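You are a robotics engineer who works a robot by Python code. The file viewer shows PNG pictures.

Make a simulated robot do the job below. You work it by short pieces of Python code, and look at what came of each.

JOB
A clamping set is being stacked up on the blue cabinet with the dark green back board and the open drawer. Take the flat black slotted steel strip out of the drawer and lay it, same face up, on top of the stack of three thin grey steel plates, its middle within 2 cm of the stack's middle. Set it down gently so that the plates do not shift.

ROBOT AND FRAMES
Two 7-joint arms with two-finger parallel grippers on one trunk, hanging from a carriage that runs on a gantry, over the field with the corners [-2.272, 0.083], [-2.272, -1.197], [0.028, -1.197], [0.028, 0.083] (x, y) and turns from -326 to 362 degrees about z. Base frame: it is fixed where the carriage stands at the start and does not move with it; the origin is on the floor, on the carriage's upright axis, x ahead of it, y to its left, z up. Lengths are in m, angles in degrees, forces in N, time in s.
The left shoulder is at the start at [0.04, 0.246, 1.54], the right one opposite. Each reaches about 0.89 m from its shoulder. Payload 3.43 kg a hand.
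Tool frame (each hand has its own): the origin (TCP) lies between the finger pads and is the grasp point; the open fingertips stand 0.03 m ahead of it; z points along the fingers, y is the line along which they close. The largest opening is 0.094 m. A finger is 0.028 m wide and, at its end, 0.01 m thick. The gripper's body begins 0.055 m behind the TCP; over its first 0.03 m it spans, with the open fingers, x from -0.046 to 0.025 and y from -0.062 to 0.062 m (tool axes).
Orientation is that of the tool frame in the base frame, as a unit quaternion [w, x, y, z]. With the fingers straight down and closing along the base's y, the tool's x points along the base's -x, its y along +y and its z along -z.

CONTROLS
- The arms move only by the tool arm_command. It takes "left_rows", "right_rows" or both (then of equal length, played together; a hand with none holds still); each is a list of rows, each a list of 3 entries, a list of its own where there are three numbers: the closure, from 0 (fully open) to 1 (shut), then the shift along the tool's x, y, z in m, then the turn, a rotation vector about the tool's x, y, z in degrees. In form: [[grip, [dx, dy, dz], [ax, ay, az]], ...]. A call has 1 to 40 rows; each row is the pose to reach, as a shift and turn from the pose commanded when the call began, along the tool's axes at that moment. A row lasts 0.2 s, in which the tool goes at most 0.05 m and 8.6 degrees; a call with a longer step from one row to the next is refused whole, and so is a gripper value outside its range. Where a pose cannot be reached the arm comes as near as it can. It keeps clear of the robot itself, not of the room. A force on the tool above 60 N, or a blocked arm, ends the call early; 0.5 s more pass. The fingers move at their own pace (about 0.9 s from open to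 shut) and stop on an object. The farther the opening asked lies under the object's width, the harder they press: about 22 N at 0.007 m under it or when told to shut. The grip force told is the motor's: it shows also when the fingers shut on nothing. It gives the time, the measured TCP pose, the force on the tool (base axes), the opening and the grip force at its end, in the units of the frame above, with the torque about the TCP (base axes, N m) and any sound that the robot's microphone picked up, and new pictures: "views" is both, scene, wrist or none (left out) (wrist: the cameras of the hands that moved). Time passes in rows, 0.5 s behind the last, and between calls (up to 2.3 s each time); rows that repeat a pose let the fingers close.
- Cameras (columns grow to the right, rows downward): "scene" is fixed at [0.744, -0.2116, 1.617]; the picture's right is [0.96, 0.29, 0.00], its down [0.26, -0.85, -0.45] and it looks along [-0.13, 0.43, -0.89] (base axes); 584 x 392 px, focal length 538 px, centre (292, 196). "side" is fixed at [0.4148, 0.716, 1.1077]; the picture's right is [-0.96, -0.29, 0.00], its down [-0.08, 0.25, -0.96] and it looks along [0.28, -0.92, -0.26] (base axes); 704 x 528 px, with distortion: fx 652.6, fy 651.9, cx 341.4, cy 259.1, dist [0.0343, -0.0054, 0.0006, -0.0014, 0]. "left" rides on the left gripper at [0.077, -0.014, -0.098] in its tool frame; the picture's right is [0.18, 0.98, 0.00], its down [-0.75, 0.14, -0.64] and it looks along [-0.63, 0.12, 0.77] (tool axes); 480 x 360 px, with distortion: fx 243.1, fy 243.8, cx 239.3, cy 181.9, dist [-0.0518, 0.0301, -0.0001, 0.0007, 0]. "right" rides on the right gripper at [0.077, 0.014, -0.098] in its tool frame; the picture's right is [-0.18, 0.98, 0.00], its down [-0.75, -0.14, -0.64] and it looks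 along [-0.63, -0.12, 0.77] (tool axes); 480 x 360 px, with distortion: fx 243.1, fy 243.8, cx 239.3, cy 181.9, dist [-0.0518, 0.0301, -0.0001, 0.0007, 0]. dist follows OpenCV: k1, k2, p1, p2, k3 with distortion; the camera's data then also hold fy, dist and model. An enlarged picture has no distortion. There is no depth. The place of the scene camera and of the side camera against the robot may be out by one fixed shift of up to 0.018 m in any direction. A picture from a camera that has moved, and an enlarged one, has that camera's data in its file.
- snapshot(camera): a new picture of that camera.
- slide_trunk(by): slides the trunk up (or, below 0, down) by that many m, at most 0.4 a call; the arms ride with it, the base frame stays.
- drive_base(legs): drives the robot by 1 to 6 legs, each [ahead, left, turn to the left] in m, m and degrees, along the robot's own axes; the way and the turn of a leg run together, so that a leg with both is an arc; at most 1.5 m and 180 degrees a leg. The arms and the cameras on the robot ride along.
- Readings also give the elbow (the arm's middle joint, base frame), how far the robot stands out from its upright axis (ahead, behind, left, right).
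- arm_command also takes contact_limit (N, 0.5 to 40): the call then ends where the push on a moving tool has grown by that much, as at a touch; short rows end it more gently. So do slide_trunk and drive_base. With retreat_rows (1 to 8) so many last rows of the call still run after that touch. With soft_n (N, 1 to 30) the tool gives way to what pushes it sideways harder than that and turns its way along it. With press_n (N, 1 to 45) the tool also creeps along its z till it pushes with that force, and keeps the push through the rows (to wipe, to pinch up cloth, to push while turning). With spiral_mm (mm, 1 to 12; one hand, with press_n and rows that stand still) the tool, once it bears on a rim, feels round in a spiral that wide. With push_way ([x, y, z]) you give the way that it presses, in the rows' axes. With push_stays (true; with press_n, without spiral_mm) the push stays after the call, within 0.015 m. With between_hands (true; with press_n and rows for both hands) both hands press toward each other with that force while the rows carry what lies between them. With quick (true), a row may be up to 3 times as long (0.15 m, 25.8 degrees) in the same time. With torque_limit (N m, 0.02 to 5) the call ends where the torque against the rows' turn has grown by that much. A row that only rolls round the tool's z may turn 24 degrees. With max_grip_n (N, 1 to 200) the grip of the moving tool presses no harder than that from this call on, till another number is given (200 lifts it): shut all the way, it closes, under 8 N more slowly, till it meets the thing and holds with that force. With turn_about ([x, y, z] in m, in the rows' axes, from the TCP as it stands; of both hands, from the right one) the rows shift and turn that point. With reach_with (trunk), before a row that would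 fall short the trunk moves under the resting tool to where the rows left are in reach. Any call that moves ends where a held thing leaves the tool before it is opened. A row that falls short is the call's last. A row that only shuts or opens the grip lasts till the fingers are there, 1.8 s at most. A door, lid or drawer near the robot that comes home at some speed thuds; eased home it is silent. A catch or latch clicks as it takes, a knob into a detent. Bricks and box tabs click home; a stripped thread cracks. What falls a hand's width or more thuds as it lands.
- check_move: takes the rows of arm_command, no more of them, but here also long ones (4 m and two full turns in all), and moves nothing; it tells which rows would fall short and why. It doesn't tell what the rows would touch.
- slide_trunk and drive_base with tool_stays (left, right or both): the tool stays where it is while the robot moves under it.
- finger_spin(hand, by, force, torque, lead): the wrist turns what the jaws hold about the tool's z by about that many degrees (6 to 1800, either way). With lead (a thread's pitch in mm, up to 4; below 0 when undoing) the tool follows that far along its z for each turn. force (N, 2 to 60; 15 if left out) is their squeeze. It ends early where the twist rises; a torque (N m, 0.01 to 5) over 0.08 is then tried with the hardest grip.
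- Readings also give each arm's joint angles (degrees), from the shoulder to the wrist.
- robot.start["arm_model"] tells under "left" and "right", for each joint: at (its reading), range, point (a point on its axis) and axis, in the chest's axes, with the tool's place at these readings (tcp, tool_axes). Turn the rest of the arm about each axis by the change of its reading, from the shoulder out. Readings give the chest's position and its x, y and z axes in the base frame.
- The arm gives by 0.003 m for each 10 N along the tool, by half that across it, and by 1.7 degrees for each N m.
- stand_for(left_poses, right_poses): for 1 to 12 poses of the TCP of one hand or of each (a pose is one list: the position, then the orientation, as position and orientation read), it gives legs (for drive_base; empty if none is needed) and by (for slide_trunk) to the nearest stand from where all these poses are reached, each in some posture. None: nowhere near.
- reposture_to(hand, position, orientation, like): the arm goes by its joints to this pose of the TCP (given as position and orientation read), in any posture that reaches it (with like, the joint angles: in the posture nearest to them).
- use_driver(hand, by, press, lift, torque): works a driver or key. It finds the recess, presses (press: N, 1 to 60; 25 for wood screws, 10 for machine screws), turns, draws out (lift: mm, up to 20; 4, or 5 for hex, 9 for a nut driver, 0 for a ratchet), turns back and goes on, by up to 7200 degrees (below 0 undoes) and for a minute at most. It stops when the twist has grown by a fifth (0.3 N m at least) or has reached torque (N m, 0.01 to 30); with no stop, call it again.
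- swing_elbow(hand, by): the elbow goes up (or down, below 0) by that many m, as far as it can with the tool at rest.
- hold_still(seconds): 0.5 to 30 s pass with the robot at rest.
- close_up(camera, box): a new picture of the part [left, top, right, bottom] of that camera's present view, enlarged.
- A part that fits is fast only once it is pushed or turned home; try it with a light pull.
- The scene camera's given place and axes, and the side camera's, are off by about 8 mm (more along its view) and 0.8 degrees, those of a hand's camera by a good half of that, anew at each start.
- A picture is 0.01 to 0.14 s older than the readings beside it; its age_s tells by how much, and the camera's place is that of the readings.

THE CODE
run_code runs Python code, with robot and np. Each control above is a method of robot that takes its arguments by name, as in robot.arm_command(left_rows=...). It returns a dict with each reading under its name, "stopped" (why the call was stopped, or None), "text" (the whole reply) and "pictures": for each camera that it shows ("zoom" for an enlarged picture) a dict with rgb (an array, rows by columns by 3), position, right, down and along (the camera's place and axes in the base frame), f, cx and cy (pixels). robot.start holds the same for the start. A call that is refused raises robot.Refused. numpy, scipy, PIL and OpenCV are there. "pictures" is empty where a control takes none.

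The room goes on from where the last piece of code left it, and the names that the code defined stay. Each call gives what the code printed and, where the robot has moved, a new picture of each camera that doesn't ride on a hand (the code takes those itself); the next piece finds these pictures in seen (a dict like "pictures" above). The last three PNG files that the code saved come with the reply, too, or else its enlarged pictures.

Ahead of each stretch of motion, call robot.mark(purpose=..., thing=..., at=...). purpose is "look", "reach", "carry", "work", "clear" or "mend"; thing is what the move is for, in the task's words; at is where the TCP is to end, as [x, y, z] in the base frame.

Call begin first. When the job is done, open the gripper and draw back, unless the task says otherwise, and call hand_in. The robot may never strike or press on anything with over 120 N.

Request:
begin()

```text
The code runs in /workdir/runs/start0.
t: 0.0
left_position: [0.4204, 0.1929, 1.054]
left_orientation: [0.001, 0.0, 1.0, 0.0]
left_contact_force: [0.4, -0.4, -0.2]
left_ft_torque: [-0.02, 0.0, 0.0]
left_width: 0.0939
left_grip_force: 0.1
left_joint angles: [-0.8, 1.4, -10.1, 102.8, 5.9, -101.8, 4.3]
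left_elbow: [0.0643, 0.2497, 1.2042]
right_position: [0.5316, -0.1469, 1.0911]
right_orientation: [0.001, 0.001, 1.0, -0.001]
right_contact_force: [-0.4, -0.4, 0.0]
right_ft_torque: [0.04, 0.0, 0.03]
right_width: 0.0943
right_grip_force: 0.0
right_joint angles: [19.2, -3.4, -11.7, 83.5, 2.8, -102.9, 9.5]
right_elbow: [0.1765, -0.22, 1.2319]
trunk travel left (down, up): [-0.693, 0.088]
robot x, y, heading: [-0.002, 0.0, 0.2]
stands out: [0.577, 0.094, 0.307, 0.307]
chest position: [-0.0, -0.0005, 1.5409]
chest axes: [[1.0, 0.0, 0.0], [0.0, 1.0, 0.0], [0.0, 0.0, 1.0]]
at 0 s; pictures: scene, side
```

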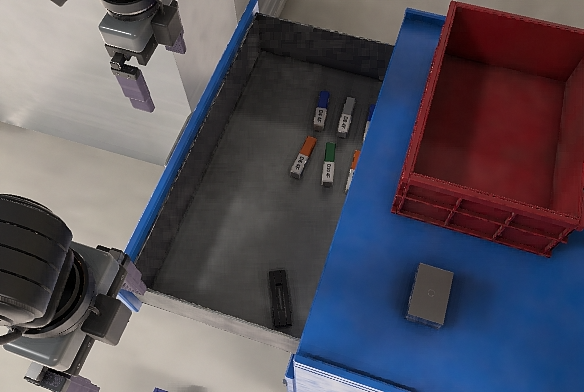

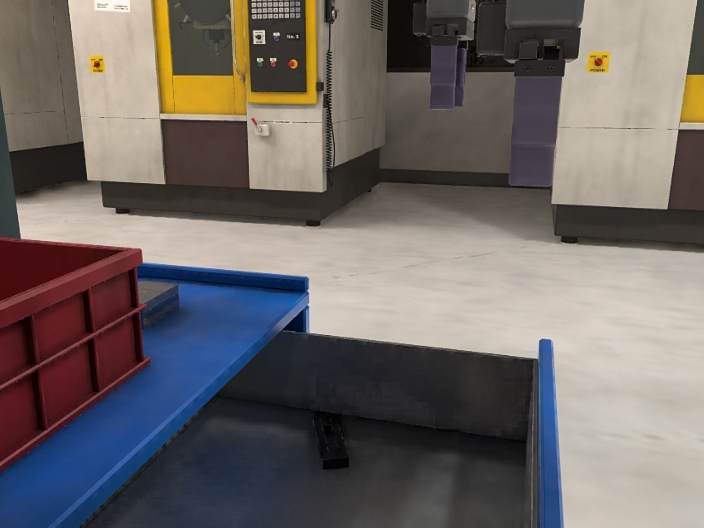

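```python
from PIL import Image
def sv(p,name):
    Image.fromarray(np.asarray(p['rgb']).astype(np.uint8)).save(name)
def cam(p): return {k:(v if k!='rgb' else v.shape) for k,v in p.items()}
print(robot.start.keys())
for k,p in robot.start['pictures'].items(): print(k,cam(p))
Z={}
Z['s_strip']=robot.close_up(camera='scene',box=[230,250,330,350])['pictures']['zoom']
Z['s_stack']=robot.close_up(camera='scene',box=[380,245,480,345])['pictures']['zoom']
Z['d_strip']=robot.close_up(camera='side',box=[275,385,385,495])['pictures']['zoom']
for k in Z: print(k,cam(Z[k])); sv(Z[k],k+'.png')
print(robot.start['arm_model'])
```

```text
dict_keys(['stopped', 'text', 't', 'left_position', 'left_orientation', 'left_contact_force', 'left_ft_torque', 'left_width', 'left_grip_force', 'left_joint angles', 'left_elbow', 'right_position', 'right_orientation', 'right_contact_force', 'right_ft_torque', 'right_width', 'right_grip_force', 'right_joint angles', 'right_elbow', 'trunk travel left (down, up)', 'robot x, y, heading', 'stands out', 'chest position', 'chest axes', 'pictures', 'arm_model'])
scene {'position': array([ 0.744 , -0.2116,  1.617 ]), 'right': array([0.956 , 0.2935, 0.    ]), 'down': array([ 0.262 , -0.8533, -0.4508]), 'along': array([-0.1323,  0.4309, -0.8926]), 'f': 538.5, 'cx': 292.0, 'cy': 196.0, 'age_s': 0.098, 'rgb': (392, 584, 3)}
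right {'position': array([ 0.4535, -0.1332,  1.1891]), 'right': array([ 1.841e-01,  9.829e-01, -3.000e-04]), 'down': array([ 0.7532, -0.1409,  0.6426]), 'along': array([ 0.6315, -0.1186, -0.7662]), 'f': 243.1, 'cx': 239.3, 'cy': 181.9, 'fy': 243.8, 'dist': array([-0.0518,  0.0301, -0.0001,  0.0007,  0.    ]), 'model': 'radial', 'age_s': 0.041, 'rgb': (360, 480, 3)}
left {'position': array([0.3459, 0.1775, 1.1515]), 'right': array([-1.837e-01,  9.830e-01,  7.000e-04]), 'down': array([0.753 , 0.1403, 0.6429]), 'along': array([ 0.6318,  0.1186, -0.7661]), 'f': 243.1, 'cx': 239.3, 'cy': 181.9, 'fy': 243.8, 'dist': array([-0.0518,  0.0301, -0.0001,  0.0007,  0.    ]), 'model': 'radial', 'age_s': 0.028, 'rgb': (360, 480, 3)}
side {'position': array([0.4148, 0.716 , 1.1077]), 'right': array([-0.9577, -0.2878,  0.    ]), 'down': array([-0.0758,  0.2521, -0.9647]), 'along': array([ 0.2776, -0.9239, -0.2633]), 'f': 652.6, 'cx': 341.4, 'cy': 259.1, 'fy': 651.9, 'dist': array([ 0.0343, -0.0054,  0.0006, -0.0014,  0.    ]), 'model': 'radial', 'age_s': 0.102, 'rgb': (528, 704, 3)}
s_strip {'position': array([ 0.744 , -0.2116,  1.617 ]), 'right': array([0.956 , 0.2935, 0.    ]), 'down': array([ 0.262 , -0.8533, -0.4508]), 'along': array([-0.1323,  0.4309, -0.8926]), 'f': 2110.9, 'cx': 339.0, 'cy': -211.7, 'age_s': 0.098, 'rgb': (392, 584, 3)}
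s_stack {'position': array([ 0.744 , -0.2116,  1.617 ]), 'right': array([0.956 , 0.2935, 0.    ]), 'down': array([ 0.262 , -0.8533, -0.4508]), 'along': array([-0.1323,  0.4309, -0.8926]), 'f': 2110.9, 'cx': -249.0, 'cy': -192.1, 'age_s': 0.098, 'rgb': (392, 584, 3)}
d_strip {'position': array([0.4148, 0.716 , 1.1077]), 'right': array([-0.9577, -0.2878,  0.    ]), 'down': array([-0.0758,  0.2521, -0.9647]), 'along': array([ 0.2776, -0.9239, -0.2633]), 'f': 3133.7, 'cx': 406.2, 'cy': -603.8, 'age_s': 0.102, 'rgb': (525, 704, 3)}
{'left': {'at': [-0.8, 1.38, -10.08, 102.82, 5.93, -101.84, 4.3], 'range': [[-66.0, 170.0], [-23.0, 147.0], [-147.0, 147.0], [2.0, 144.0], [-84.0, 84.0], [-115.0, 115.0], [-172.0, 172.0]], 'point': [[0.04, 0.1732, 0.0], [0.04, 0.2462, 0.0], [0.0386, 0.2486, -0.1016], [0.066, 0.2488, -0.3392], [0.345, 0.1985, -0.312], [0.4213, 0.1928, -0.296], [0.4213, 0.1928, -0.351]], 'axis': [[0.0, -1.0, 0.0], [0.9999, 0.0, -0.014], [0.014, -0.024, 0.9996], [-0.1754, -0.9843, -0.0212], [-0.2047, 0.0154, 0.9787], [-0.075, -0.9972, 0.0], [-0.0001, 0.0, 1.0]], 'slides': [False, False, False, False, False, False, False], 'tcp': [0.4213, 0.1928, -0.486], 'tool_axes': [[-1.0, 0.0, -0.0001], [0.0, 1.0, 0.0], [0.0001, 0.0, -1.0]]}, 'right': {'at': [19.15, -3.45, -11.69, 83.47, 2.78, -102.93, 9.46], 'range': [[-66.0, 170.0], [-23.0, 147.0], [-147.0, 147.0], [2.0, 144.0], [-84.0, 84.0], [-115.0, 115.0], [-172.0, 172.0]], 'point': [[0.04, -0.1732, 0.0], [0.04, -0.2462, 0.0], [0.0733, -0.2401, -0.0958], [0.1797, -0.2195, -0.309], [0.4562, -0.1595, -0.2763], [0.5313, -0.147, -0.2588], [0.5313, -0.147, -0.3138]], 'axis': [[0.0, -1.0, 0.0], [-0.9447, 0.0, -0.3281], [0.3275, 0.0601, -0.9429], [0.2107, -0.9775, 0.0109], [0.2206, 0.0367, -0.9747], [0.1643, -0.9864, 0.0], [-0.0001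, 0.0, -1.0]], 'slides': [False, False, False, False, False, False, False], 'tcp': [0.5313, -0.147, -0.4488], 'tool_axes': [[-1.0, 0.0001, 0.0001], [0.0001, 1.0, 0.0], [-0.0001, 0.0, -1.0]]}}
at 0 s; pictures: s_strip.png, s_stack.png, d_strip.png
```

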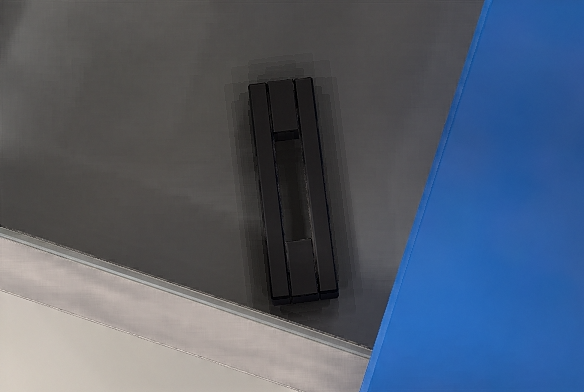

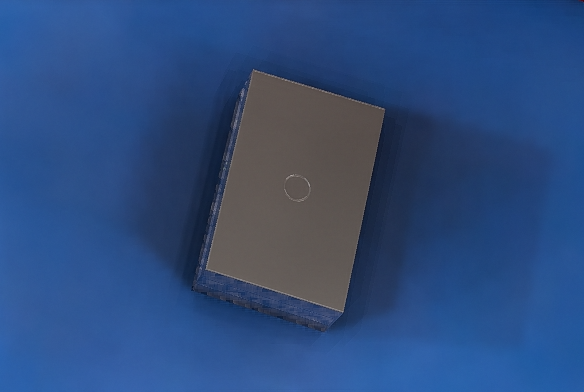

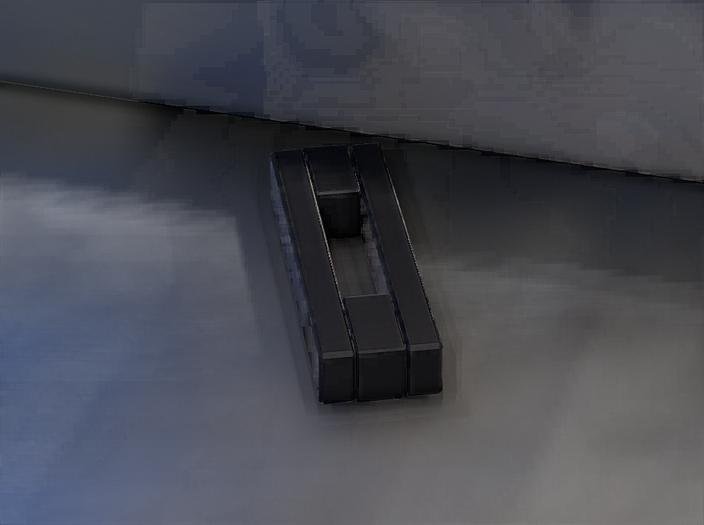

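```python
Z['d_stack']=robot.close_up(camera='side',box=[110,250,220,350])['pictures']['zoom']
sv(Z['d_stack'],'d_stack.png'); print(cam(Z['d_stack']))
for h in ['left','right']:
    Z[h+'0']=robot.snapshot(camera=h)['pictures'][h]
    Image.fromarray(Z[h+'0']['rgb']).resize((960,720),Image.LANCZOS).save(h+'0.png')
```

```text
{'position': array([0.4148, 0.716 , 1.1077]), 'right': array([-0.9577, -0.2878,  0.    ]), 'down': array([-0.0758,  0.2521, -0.9647]), 'along': array([ 0.2776, -0.9239, -0.2633]), 'f': 3431.8, 'cx': 1275.2, 'cy': 47.7, 'age_s': 0.102, 'rgb': (525, 704, 3)}
at 0 s; pictures: d_stack.png, left0.png, right0.png
```

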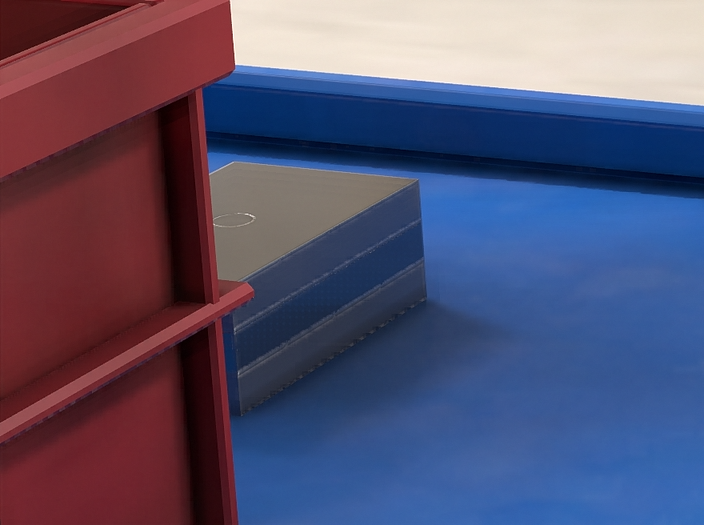

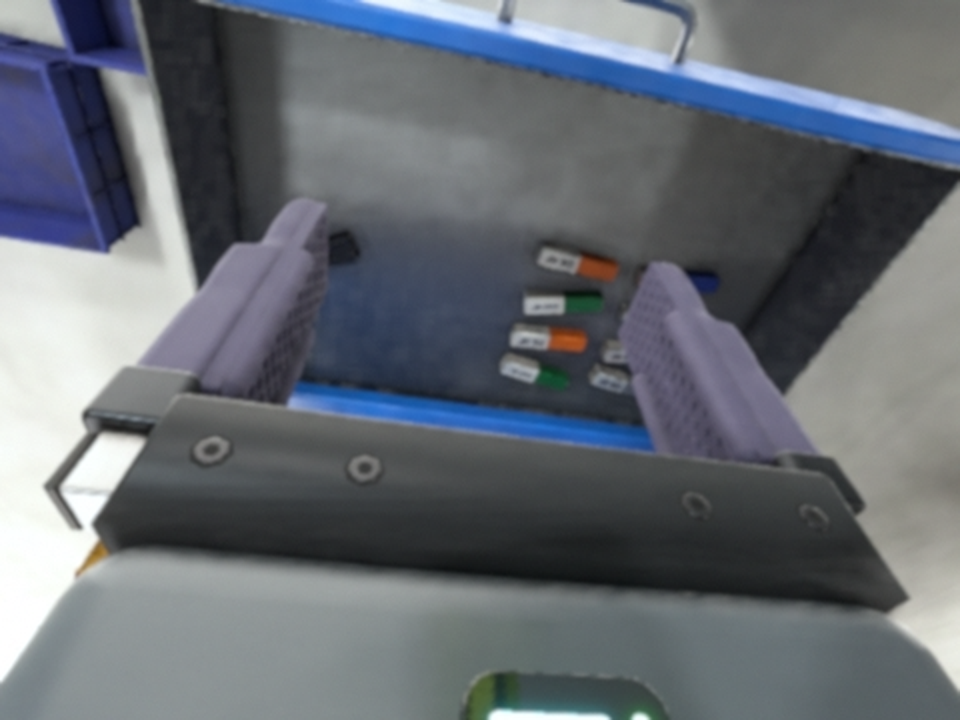

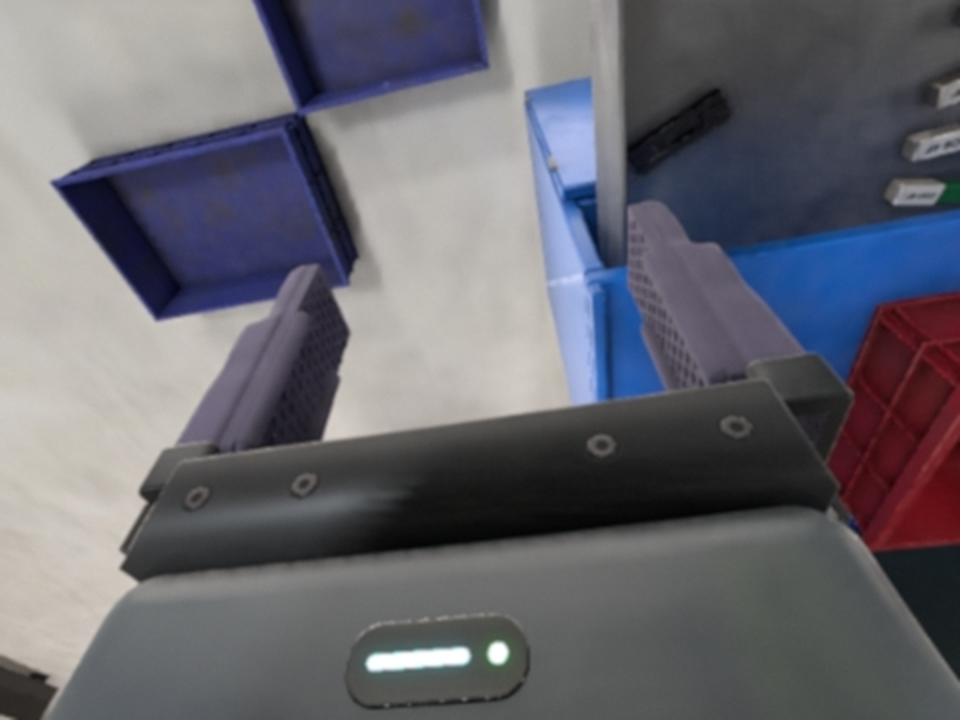

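```python
import cv2
def ray(p,uv):
    u,v=uv
    if 'dist' in p and p.get('dist') is not None:
        K=np.array([[p['f'],0,p['cx']],[0,p.get('fy',p['f']),p['cy']],[0,0,1]])
        x,y=cv2.undistortPoints(np.array([[[u,v]]],float),K,np.array(p['dist'],float))[0,0]
    else:
        x=(u-p['cx'])/p['f']; y=(v-p['cy'])/p.get('fy',p['f'])
    d=x*p['right']+y*p['down']+p['along']
    return np.array(p['position']),d/np.linalg.norm(d)
def tri(*obs):
    A=np.zeros((3,3));b=np.zeros(3);R=[ray(p,uv) for p,uv in obs]
    for o,d in R:
        M=np.eye(3)-np.outer(d,d);A+=M;b+=M@o
    X=np.linalg.solve(A,b)
    return X,[round(float(np.linalg.norm(np.cross(X-o,d))),4) for o,d in R]
def onz(p,uv,z):
    o,d=ray(p,uv);return o+d*(z-o[2])/d[2]
def proj(p,X):
    d=np.array(X)-p['position'];c=np.array([d@p['right'],d@p['down'],d@p['along']])
    if 'dist' in p:
        K=np.array([[p['f'],0,p['cx']],[0,p.get('fy',p['f']),p['cy']],[0,0,1]])
        return cv2.projectPoints(c[None],np.zeros(3),np.zeros(3),K,np.array(p['dist'],float))[0][0,0]
    return np.array([p['cx']+p['f']*c[0]/c[2],p['cy']+p['f']*c[1]/c[2]])
np.set_printoptions(precision=4,suppress=True)
# strip top corners
S={'far+y,-x':((249,84),(442,343)),'+y,+x':((312,77),(321,353)),'-y,+x':((338,290),(271,153)),'-y,-x':((271,298),(381,143))}
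for k,(a,b) in S.items(): print(k,tri((Z['s_strip'],a),(Z['d_strip'],b)))
print('stack')
for k,(a,b) in {'-x-y':((206,268),(418,179)),'+x-y':((344,312),(233,162)),'ctr':((297,188),(233,220)),'-x-y bottom':((192,290),(427,301))}.items(): print(k,tri((Z['s_stack'],a),(Z['d_stack'],b)))
Z['r_strip']=robot.close_up(camera='right',box=[290,25,390,100])['pictures']['zoom']; sv(Z['r_strip'],'r_strip.png');print(cam(Z['r_strip']))
Z['s_all']=robot.snapshot(camera='scene')['pictures']['scene']; Image.fromarray(Z['s_all']['rgb']).resize((1168,784),Image.LANCZOS).save('s_all.png')
Z['d_all']=robot.snapshot(camera='side')['pictures']['side']; Image.fromarray(Z['d_all']['rgb']).resize((1408,1056),Image.LANCZOS).save('d_all.png')
```

```text
far+y,-x (array([0.6051, 0.0765, 0.6892]), [0.0068, 0.0068])
+y,+x (array([0.6318, 0.0882, 0.6889]), [0.0068, 0.0068])
-y,+x (array([ 0.6737, -0.0015,  0.6882]), [0.0051, 0.0051])
-y,-x (array([ 0.6465, -0.0136,  0.689 ]), [0.0052, 0.0052])
stack
-x-y (array([0.8413, 0.0222, 0.8607]), [0.0029, 0.0029])
+x-y (array([0.8923, 0.0213, 0.8602]), [0.0024, 0.0024])
ctr (array([0.8672, 0.0611, 0.8603]), [0.0031, 0.0031])
-x-y bottom (array([0.8417, 0.0219, 0.8296]), [0.0032, 0.0032])
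{'position': array([ 0.4535, -0.1332,  1.1891]), 'right': array([ 0.1841,  0.9829, -0.0003]), 'down': array([ 0.7532, -0.1409,  0.6426]), 'along': array([ 0.6315, -0.1186, -0.7662]), 'f': 1123.6, 'cx': -233.5, 'cy': 738.7, 'age_s': 0.041, 'rgb': (358, 480, 3)}
at 0 s; pictures: r_strip.png, s_all.png, d_all.png
```

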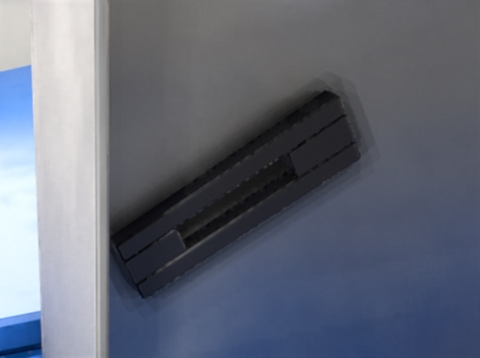

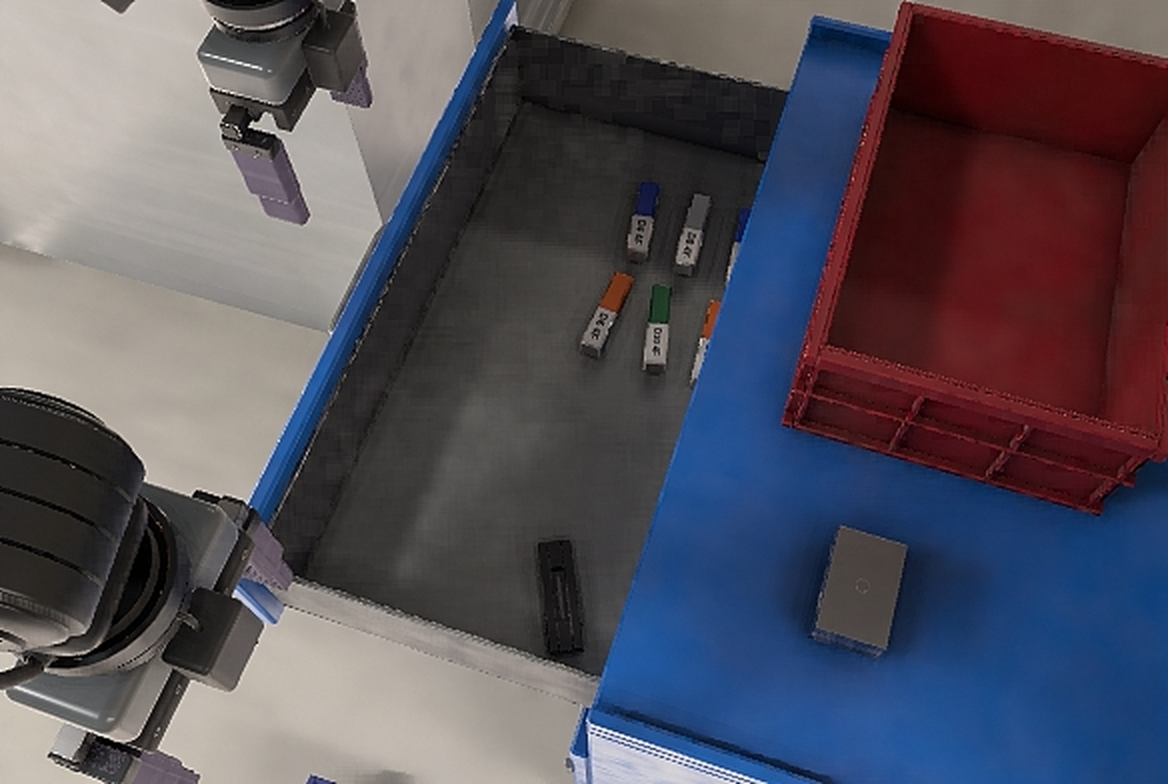

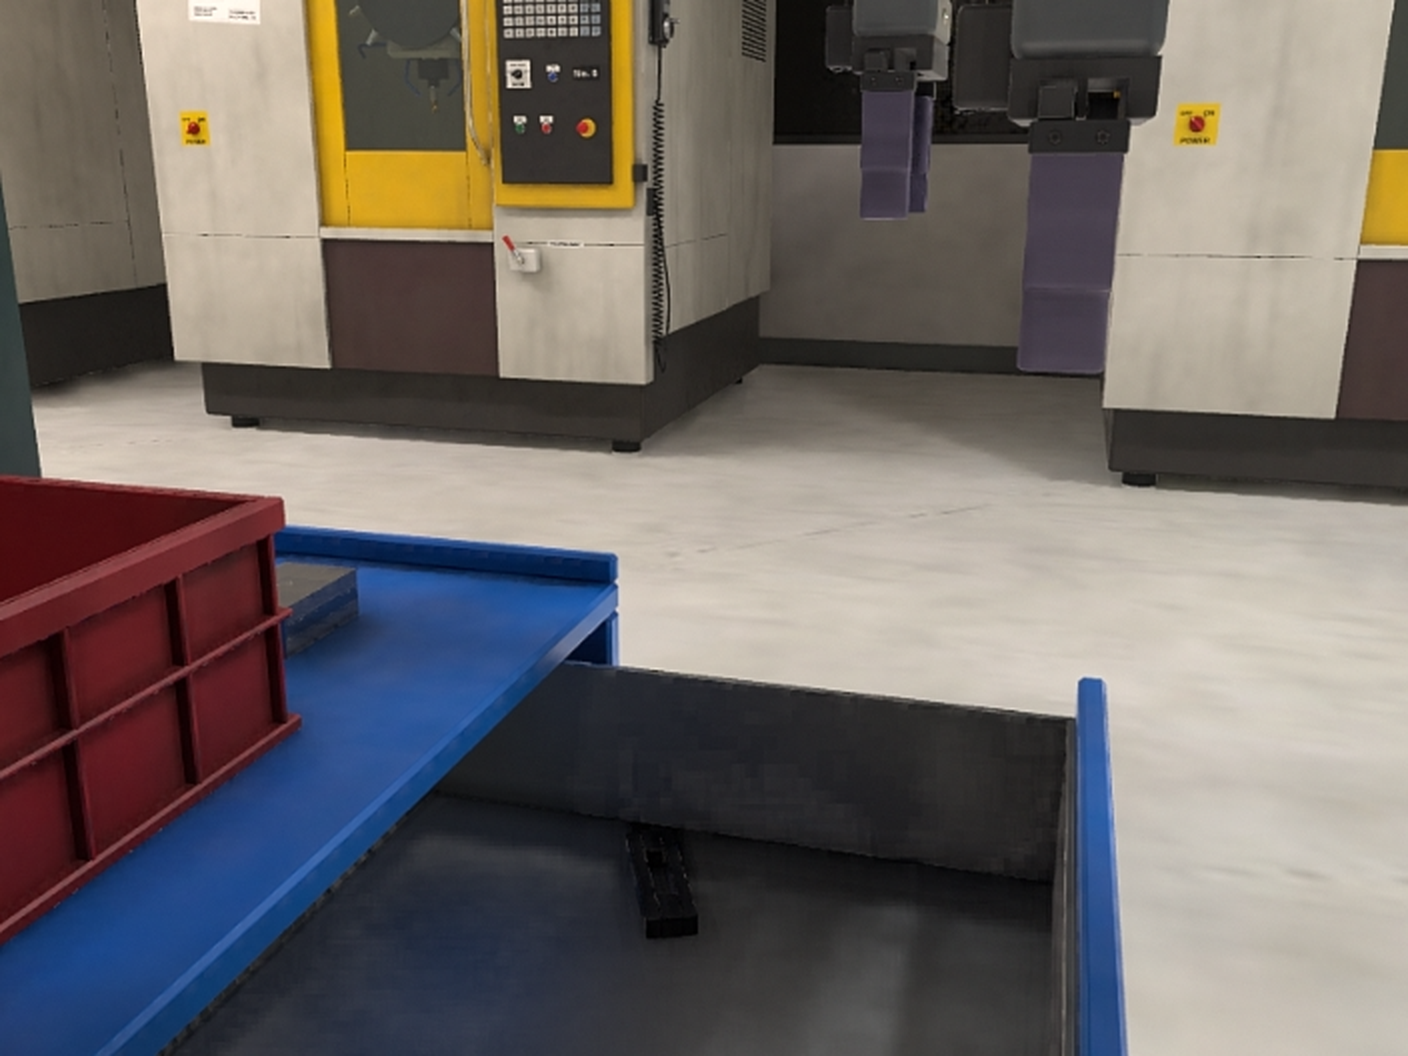

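```python
s=Z['s_all'];d=Z['d_all'];r=Z['right0'];l=Z['left0']
h=lambda u,v:(u/2-0.25,v/2-0.25)
print('strip w/ right cam')
Rr={'+y,-x':((249,84),(442,343),(341,97)),'+y,+x':((312,77),(321,353),(361,156)),'-y,+x':((338,290),(271,153),(143,297)),'-y,-x':((271,298),(381,143),(115,246))}
for k,(a,b,c) in Rr.items(): print(k,tri((Z['s_strip'],a),(Z['d_strip'],b),(Z['r_strip'],c)), onz(Z['r_strip'],c,0.689), onz(Z['s_strip'],a,0.689), onz(Z['d_strip'],b,0.689))
print('bottom corners', [onz(Z['d_strip'],uv,0.677) for uv in [(321,403),(442,392)]])
print('cab corner', tri((s,h(590,722)),(d,h(617,556))))
print('top edge',[onz(s,h(*uv),0.83) for uv in [(600,700),(680,440),(810,45)]],[onz(d,h(*uv),0.83) for uv in [(617,586),(300,860)]])
print('drawer corner',tri((s,h(292,582)),(d,h(1075,718))))
for z in [0.77,0.78,0.79]:
  print(z,'side wall',[onz(s,h(*uv),z) for uv in [(292,580),(598,680)]],[onz(d,h(*uv),z) for uv in [(1075,718),(570,661)]],[onz(r,h(*uv),z) for uv in [(620,10),(625,200)]])
print('floor edge',[onz(d,h(*uv),0.677) for uv in [(1050,881),(440,793)]])
print('crate bottom corner',tri((s,h(786,425)),(d,h(300,725))),'top',tri((s,h(822,347)),(d,h(283,498))))
print('crate', [onz(s,h(*uv),0.95) for uv in [(822,347),(1168,440),(905,5)]])
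print('stack top',[onz(Z['s_stack'],uv,0.8603) for uv in [(206,268),(344,312),(385,109),(253,70),(297,188)]])
print('backboard',[onz(d,h(*uv),0.83) for uv in [(40,476)]], ray(d,h(40,476)), ray(d,h(0,160)))
print('front',[onz(s,h(*uv),0.80) for uv in [(252,505),(505,0)]],[onz(d,h(*uv),0.80) for uv in [(1090,680),(1110,1050)]])
# fingertip check
print('left tip',tri((s,h(287,219)),(d,h(1060,372))))
for X in [(0.4204,0.1929+.052,1.024),(0.4204,0.1929-.052,1.024),(0.5316,-0.1469+.052,1.0611),(0.5316,-0.1469-.052,1.0611)]:
    print(X,proj(s,X)*2,proj(d,X)*2)
```

```text
strip w/ right cam
+y,-x (array([0.5986, 0.0762, 0.6846]), [0.0129, 0.0051, 0.0132]) [0.5839 0.0717 0.689 ] [0.6116 0.0786 0.689 ] [0.5988 0.0737 0.689 ]
+y,+x (array([0.6246, 0.0882, 0.6834]), [0.0136, 0.0059, 0.0149]) [0.6074 0.0826 0.689 ] [0.6383 0.0903 0.689 ] [0.6253 0.0862 0.689 ]
-y,+x (array([ 0.6666, -0.0003,  0.6828]), [0.0117, 0.0065, 0.0147]) [ 0.6484 -0.0026  0.689 ] [ 0.6786 -0.      0.689 ] [ 0.6684 -0.0016  0.689 ]
-y,-x (array([ 0.64  , -0.0129,  0.6842]), [0.0111, 0.0056, 0.0132]) [ 0.6245 -0.0148  0.689 ] [ 0.6515 -0.012   0.689 ] [ 0.6417 -0.0154  0.689 ]
bottom corners [array([0.6246, 0.0886, 0.677 ]), array([0.5981, 0.0758, 0.677 ])]
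cab corner (array([ 0.7059, -0.085 ,  0.8491]), [0.0031, 0.0031])
top edge [array([ 0.7103, -0.064 ,  0.83  ]), array([0.713, 0.15 , 0.83 ]), array([0.7264, 0.597 , 0.83  ])] [array([ 0.7007, -0.079 ,  0.83  ]), array([0.7049, 0.2978, 0.83  ])]
drawer corner (array([ 0.4211, -0.0396,  0.7801]), [0.0238, 0.0238])
0.77 side wall [array([ 0.4419, -0.0349,  0.77  ]), array([ 0.7019, -0.0387,  0.77  ])] [array([ 0.3978, -0.0838,  0.77  ]), array([ 0.7377, -0.0827,  0.77  ])] [array([ 0.4964, -0.0401,  0.77  ]), array([ 0.637 , -0.0367,  0.77  ])]
0.78 side wall [array([ 0.4455, -0.0369,  0.78  ]), array([ 0.7024, -0.0407,  0.78  ])] [array([ 0.3983, -0.0602,  0.78  ]), array([ 0.7282, -0.059 ,  0.78  ])] [array([ 0.4954, -0.0423,  0.78  ]), array([ 0.6326, -0.039 ,  0.78  ])]
0.79 side wall [array([ 0.4491, -0.039 ,  0.79  ]), array([ 0.7029, -0.0428,  0.79  ])] [array([ 0.3988, -0.0365,  0.79  ]), array([ 0.7186, -0.0354,  0.79  ])] [array([ 0.4944, -0.0445,  0.79  ]), array([ 0.6282, -0.0413,  0.79  ])]
floor edge [array([ 0.4056, -0.0436,  0.677 ]), array([ 0.8214, -0.0405,  0.677 ])]
crate bottom corner (array([0.7855, 0.1833, 0.8316]), [0.0066, 0.0066]) top (array([0.7868, 0.1857, 0.9532]), [0.01, 0.01])
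crate [array([0.7955, 0.1944, 0.95  ]), array([1.0343, 0.1921, 0.95  ]), array([0.7969, 0.542 , 0.95  ])]
stack top [array([0.8439, 0.0237, 0.8603]), array([0.8944, 0.0226, 0.8603]), array([0.896 , 0.1026, 0.8603]), array([0.8458, 0.1033, 0.8603]), array([0.87  , 0.0628, 0.8603])]
backboard [array([ 1.3101, -0.2322,  0.83  ])] (array([0.4148, 0.716 , 1.1077]), array([ 0.6715, -0.7112, -0.2083])) (array([0.4148, 0.716 , 1.1077]), array([ 0.6849, -0.7286, -0.0008]))
front [array([0.3962, 0.0068, 0.8   ]), array([0.4093, 0.5963, 0.8   ])] [array([ 0.3911, -0.0748,  0.8   ]), array([0.3847, 0.2846, 0.8   ])]
left tip (array([0.4225, 0.1431, 1.0209]), [0.0023, 0.0023])
(0.4204, 0.24489999999999998, 1.024) [338.3241 102.0419] [1053.8216  408.8058]
(0.4204, 0.1409, 1.024) [277.7122 216.1033] [1060.1757  366.0001]
(0.5316, -0.09490000000000001, 1.0611) [267.5952 570.7634] [882.7856 241.3576]
(0.5316, -0.1989, 1.0611) [178.7762 766.2965] [905.1832 232.7226]
at 0 s; pictures: none, as the robot has not moved
```

```python
Z['s_lh']=robot.close_up(camera='scene',box=[70,0,230,120])['pictures']['zoom']
Z['s_rh']=robot.close_up(camera='scene',box=[0,220,200,392])['pictures']['zoom']
Z['d_h']=robot.close_up(camera='side',box=[390,0,630,200])['pictures']['zoom']
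for k in ['s_lh','s_rh','d_h']:
    print(k,cam(Z[k])); im=Image.fromarray(Z[k]['rgb']); im.resize((im.width*2,im.height*2),Image.LANCZOS).save(k+'.png')
```

```text
s_lh {'position': array([ 0.744 , -0.2116,  1.617 ]), 'right': array([0.956 , 0.2935, 0.    ]), 'down': array([ 0.262 , -0.8533, -0.4508]), 'along': array([-0.1323,  0.4309, -0.8926]), 'f': 1759.1, 'cx': 755.9, 'cy': 640.3, 'age_s': 0.098, 'rgb': (392, 584, 3)}
s_rh {'position': array([ 0.744 , -0.2116,  1.617 ]), 'right': array([0.956 , 0.2935, 0.    ]), 'down': array([ 0.262 , -0.8533, -0.4508]), 'along': array([-0.1323,  0.4309, -0.8926]), 'f': 1227.3, 'cx': 665.5, 'cy': -54.7, 'age_s': 0.098, 'rgb': (392, 584, 3)}
d_h {'position': array([0.4148, 0.716 , 1.1077]), 'right': array([-0.9577, -0.2878,  0.    ]), 'down': array([-0.0758,  0.2521, -0.9647]), 'along': array([ 0.2776, -0.9239, -0.2633]), 'f': 1718.7, 'cx': -90.3, 'cy': 679.9, 'age_s': 0.102, 'rgb': (525, 704, 3)}
at 0 s; pictures: s_lh.png, s_rh.png, d_h.png
```

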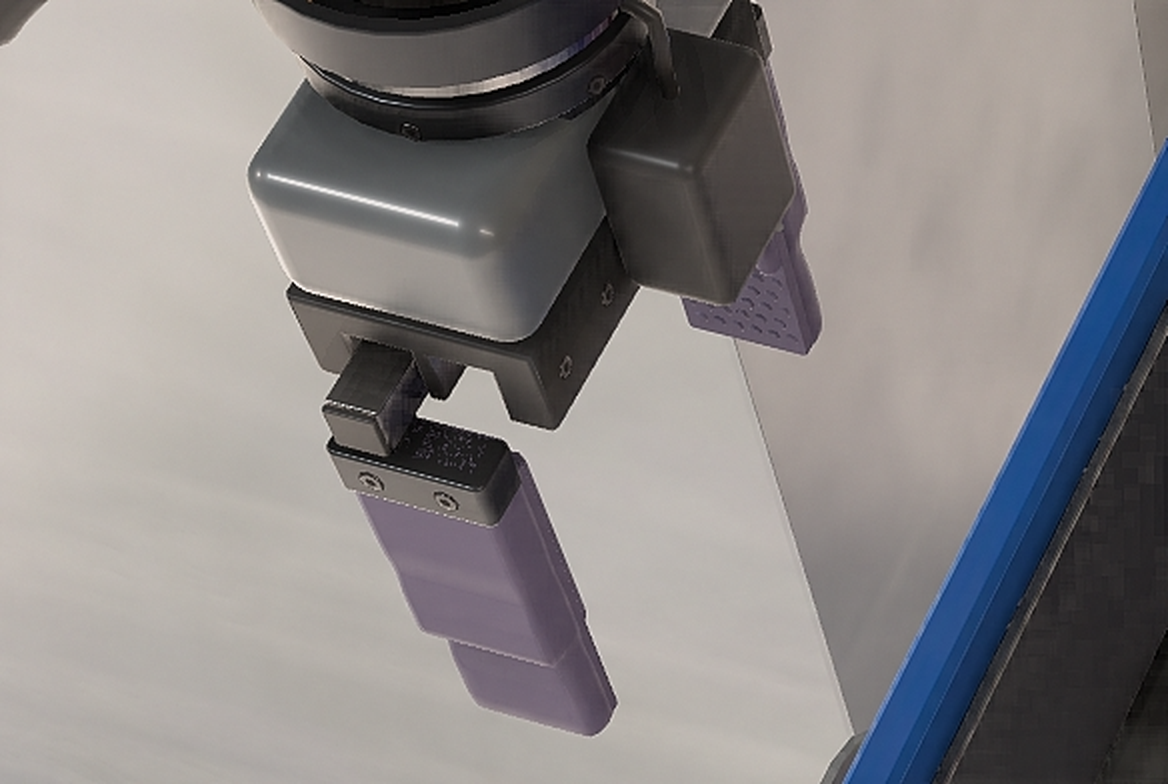

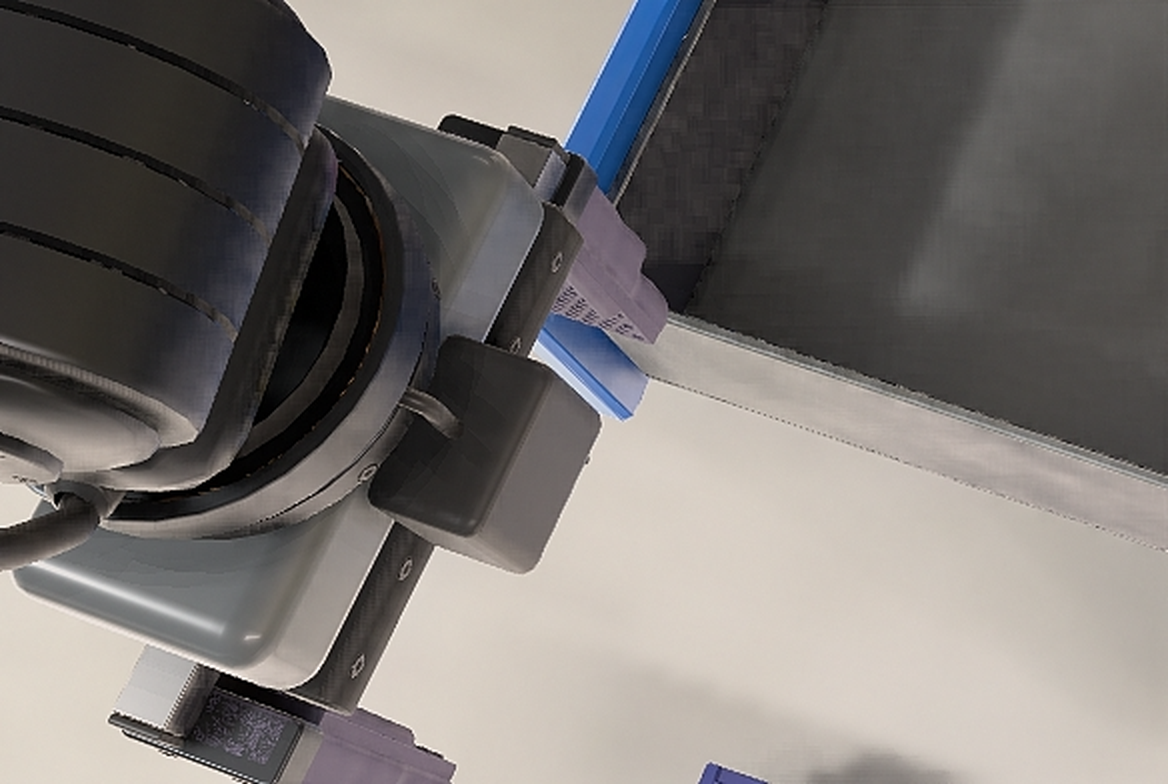

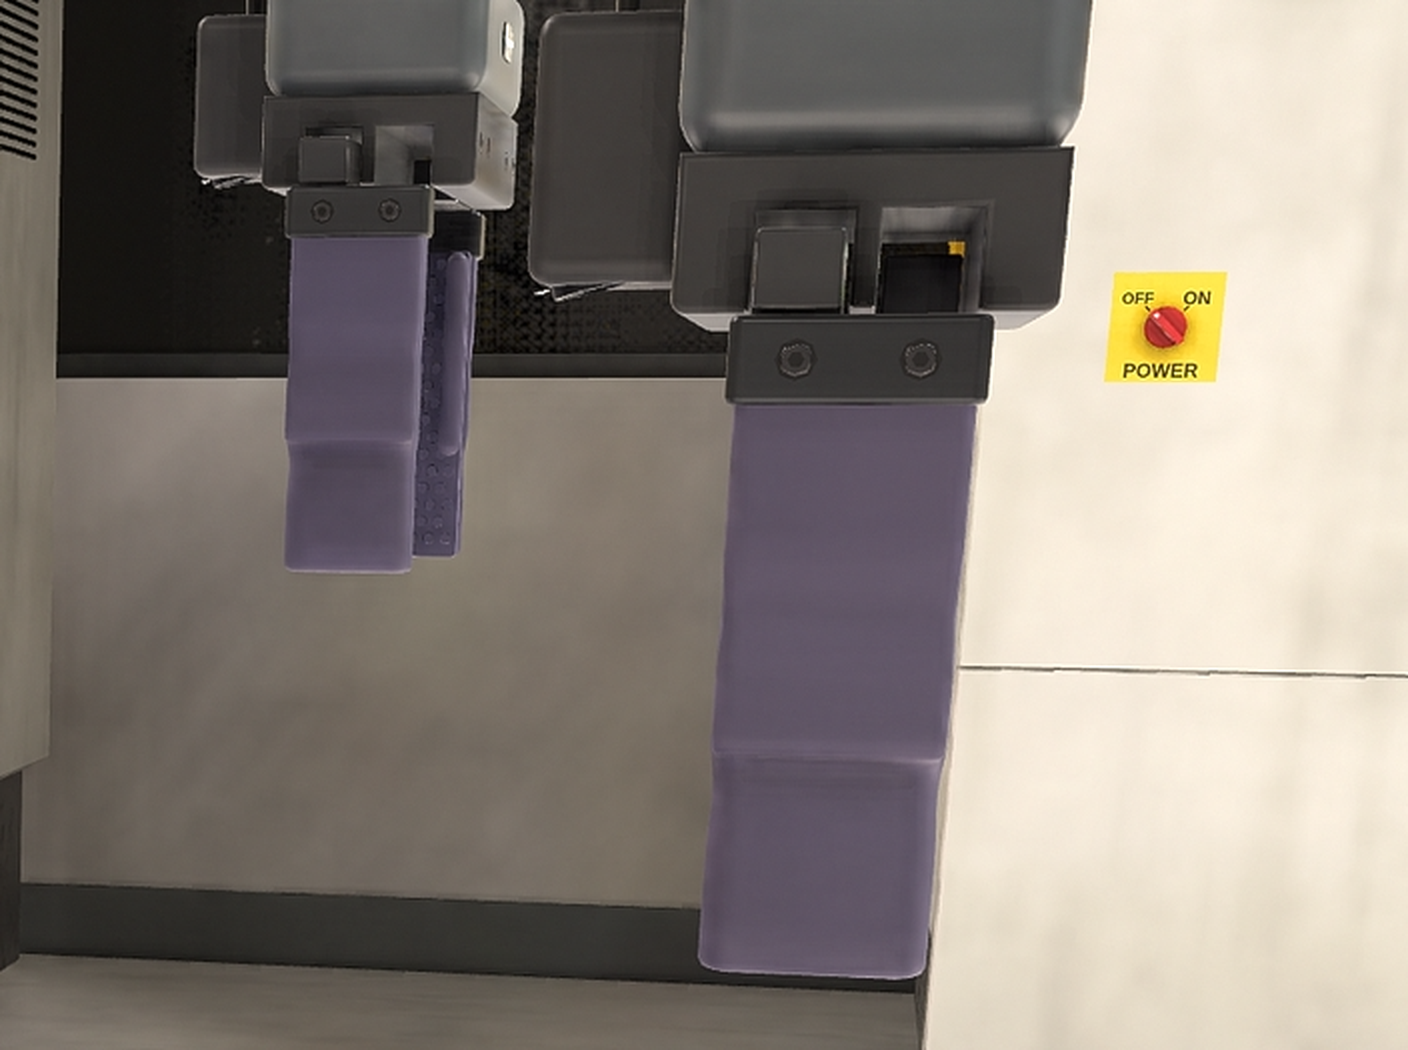

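```python
from scipy.spatial.transform import Rotation as Rot
from scipy.optimize import least_squares
def ony(p,uv,y):
    o,d=ray(p,uv);return o+d*(y-o[1])/d[1]
def onx(p,uv,x):
    o,d=ray(p,uv);return o+d*(x-o[0])/d[0]
Lp=np.array([0.4204,0.1929,1.054]);Rp=np.array([0.5316,-0.1469,1.0911])
print('side: left hand rail',[ony(Z['d_h'],h(*uv),Lp[1]+0.05)-Lp for uv in [(680,153),(1073,148),(672,305),(1060,305),(690,0),(1092,0)]])
print('side: left tip',[ony(Z['d_h'],h(*uv),Lp[1]+0.057)-Lp for uv in [(699,968),(926,978)]])
print('side: right tip',[ony(Z['d_h'],h(*uv),Rp[1]+0.057)-Rp for uv in [(285,571),(411,573)]])
print('side: box',[ony(Z['d_h'],h(*uv),Lp[1]+0.015)-Lp for uv in [(530,280),(540,15)]])
print('scene: left rail top',[onz(Z['s_lh'],h(*uv),Lp[2]+0.075)-Lp for uv in [(288,290),(525,358)]])
print('scene: left tips',[onz(Z['s_lh'],h(*uv),Lp[2]-0.03)-Lp for uv in [(472,708),(597,737),(617,708),(690,325),(808,354)]])
print('scene: left body',[onz(Z['s_lh'],h(*uv),Lp[2]+0.105)-Lp for uv in [(250,175),(490,240)]])
print('scene: right rail bottom',[onz(Z['s_rh'],h(*uv),Rp[2]+0.055)-Rp for uv in [(582,238),(355,712)]])
print('scene: right body',[onz(Z['s_rh'],h(*uv),Rp[2]+0.105)-Rp for uv in [(500,155),(245,665),(15,580),(330,100)]])
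print('scene: right tips',[onz(Z['s_rh'],h(*uv),Rp[2]-0.03)-Rp for uv in [(650,342),(668,312),(455,765)]])
print('scene: right flange',[onz(Z['s_rh'],h(*uv),Rp[2]+0.125)-Rp for uv in [(430,320),(200,540),(330,130)]])
```

```text
side: left hand rail [array([0.0226, 0.05  , 0.0866]), array([-0.0246,  0.05  ,  0.0863]), array([0.0224, 0.05  , 0.0682]), array([-0.0247,  0.05  ,  0.0678]), array([0.0225, 0.05  , 0.1048]), array([-0.0252,  0.05  ,  0.1033])]
side: left tip [array([ 0.0132,  0.057 , -0.0159]), array([-0.0155,  0.057 , -0.0159])]
side: right tip [array([ 0.0138,  0.057 , -0.0164]), array([-0.015 ,  0.057 , -0.0165])]
side: box [array([0.0439, 0.015 , 0.0728]), array([0.0444, 0.015 , 0.1073])]
scene: left rail top [array([-0.0198, -0.0417,  0.075 ]), array([ 0.0278, -0.0437,  0.075 ])]
scene: left tips [array([-0.0077, -0.0548, -0.03  ]), array([ 0.0198, -0.0539, -0.03  ]), array([ 0.0208, -0.046 , -0.03  ]), array([-0.0052,  0.0531, -0.03  ]), array([ 0.0226,  0.053 , -0.03  ])]
scene: left body [array([-0.0166, -0.0423,  0.105 ]), array([ 0.0294, -0.0437,  0.105 ])]
scene: right rail bottom [array([0.0217, 0.044 , 0.055 ]), array([ 0.0206, -0.0517,  0.055 ])]
scene: right body [array([0.021 , 0.0425, 0.105 ]), array([ 0.0201, -0.0517,  0.105 ]), array([-0.0236, -0.0507,  0.105 ]), array([-0.0137,  0.0431,  0.105 ])]
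scene: right tips [array([ 0.0132,  0.0451, -0.03  ]), array([ 0.0142,  0.0529, -0.03  ]), array([ 0.0116, -0.0529, -0.03  ])]
scene: right flange [array([0.0318, 0.0071, 0.125 ]), array([ 0.0128, -0.037 ,  0.125 ]), array([-0.0003,  0.0329,  0.125 ])]
at 0 s; pictures: none, as the robot has not moved
```

```python
Z['r_f1']=robot.close_up(camera='right',box=[290,85,390,160])['pictures']['zoom']
Z['r_f2']=robot.close_up(camera='right',box=[100,115,200,190])['pictures']['zoom']
Z['r_cab']=robot.close_up(camera='right',box=[270,70,480,230])['pictures']['zoom']
for k in ['r_f1','r_f2','r_cab']:
    print(k,cam(Z[k])); im=Image.fromarray(Z[k]['rgb']); im.resize((im.width*2,im.height*2),Image.LANCZOS).save(k+'.png')
for k,sg in [('r_f1',1),('r_f2',-1)]:
    print(k,[2*proj(Z[k],Rp+np.array([x,sg*y,-0.03])) for x in (-0.014,0.014) for y in (0.047,0.057)])
```

```text
r_f1 {'position': array([ 0.4535, -0.1332,  1.1891]), 'right': array([ 0.1841,  0.9829, -0.0003]), 'down': array([ 0.7532, -0.1409,  0.6426]), 'along': array([ 0.6315, -0.1186, -0.7662]), 'f': 1136.0, 'cx': -237.4, 'cy': 460.4, 'age_s': 0.041, 'rgb': (358, 480, 3)}
r_f2 {'position': array([ 0.4535, -0.1332,  1.1891]), 'right': array([ 0.1841,  0.9829, -0.0003]), 'down': array([ 0.7532, -0.1409,  0.6426]), 'along': array([ 0.6315, -0.1186, -0.7662]), 'f': 1138.7, 'cx': 664.2, 'cy': 318.9, 'age_s': 0.041, 'rgb': (358, 480, 3)}
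r_cab {'position': array([ 0.4535, -0.1332,  1.1891]), 'right': array([ 0.1841,  0.9829, -0.0003]), 'down': array([ 0.7532, -0.1409,  0.6426]), 'along': array([ 0.6315, -0.1186, -0.7662]), 'f': 535.9, 'cx': -64.6, 'cy': 250.4, 'age_s': 0.041, 'rgb': (358, 480, 3)}
r_f1 [array([277.5032, 268.1708]), array([451.5713, 238.3751]), array([267.0588, 658.5915]), array([420.6752, 635.347 ])]
r_f2 [array([581.1591, 240.6067]), array([434.8499, 265.6509]), array([733.8341, 577.4565]), array([602.1402, 597.3838])]
at 0 s; pictures: r_f1.png, r_f2.png, r_cab.png
```

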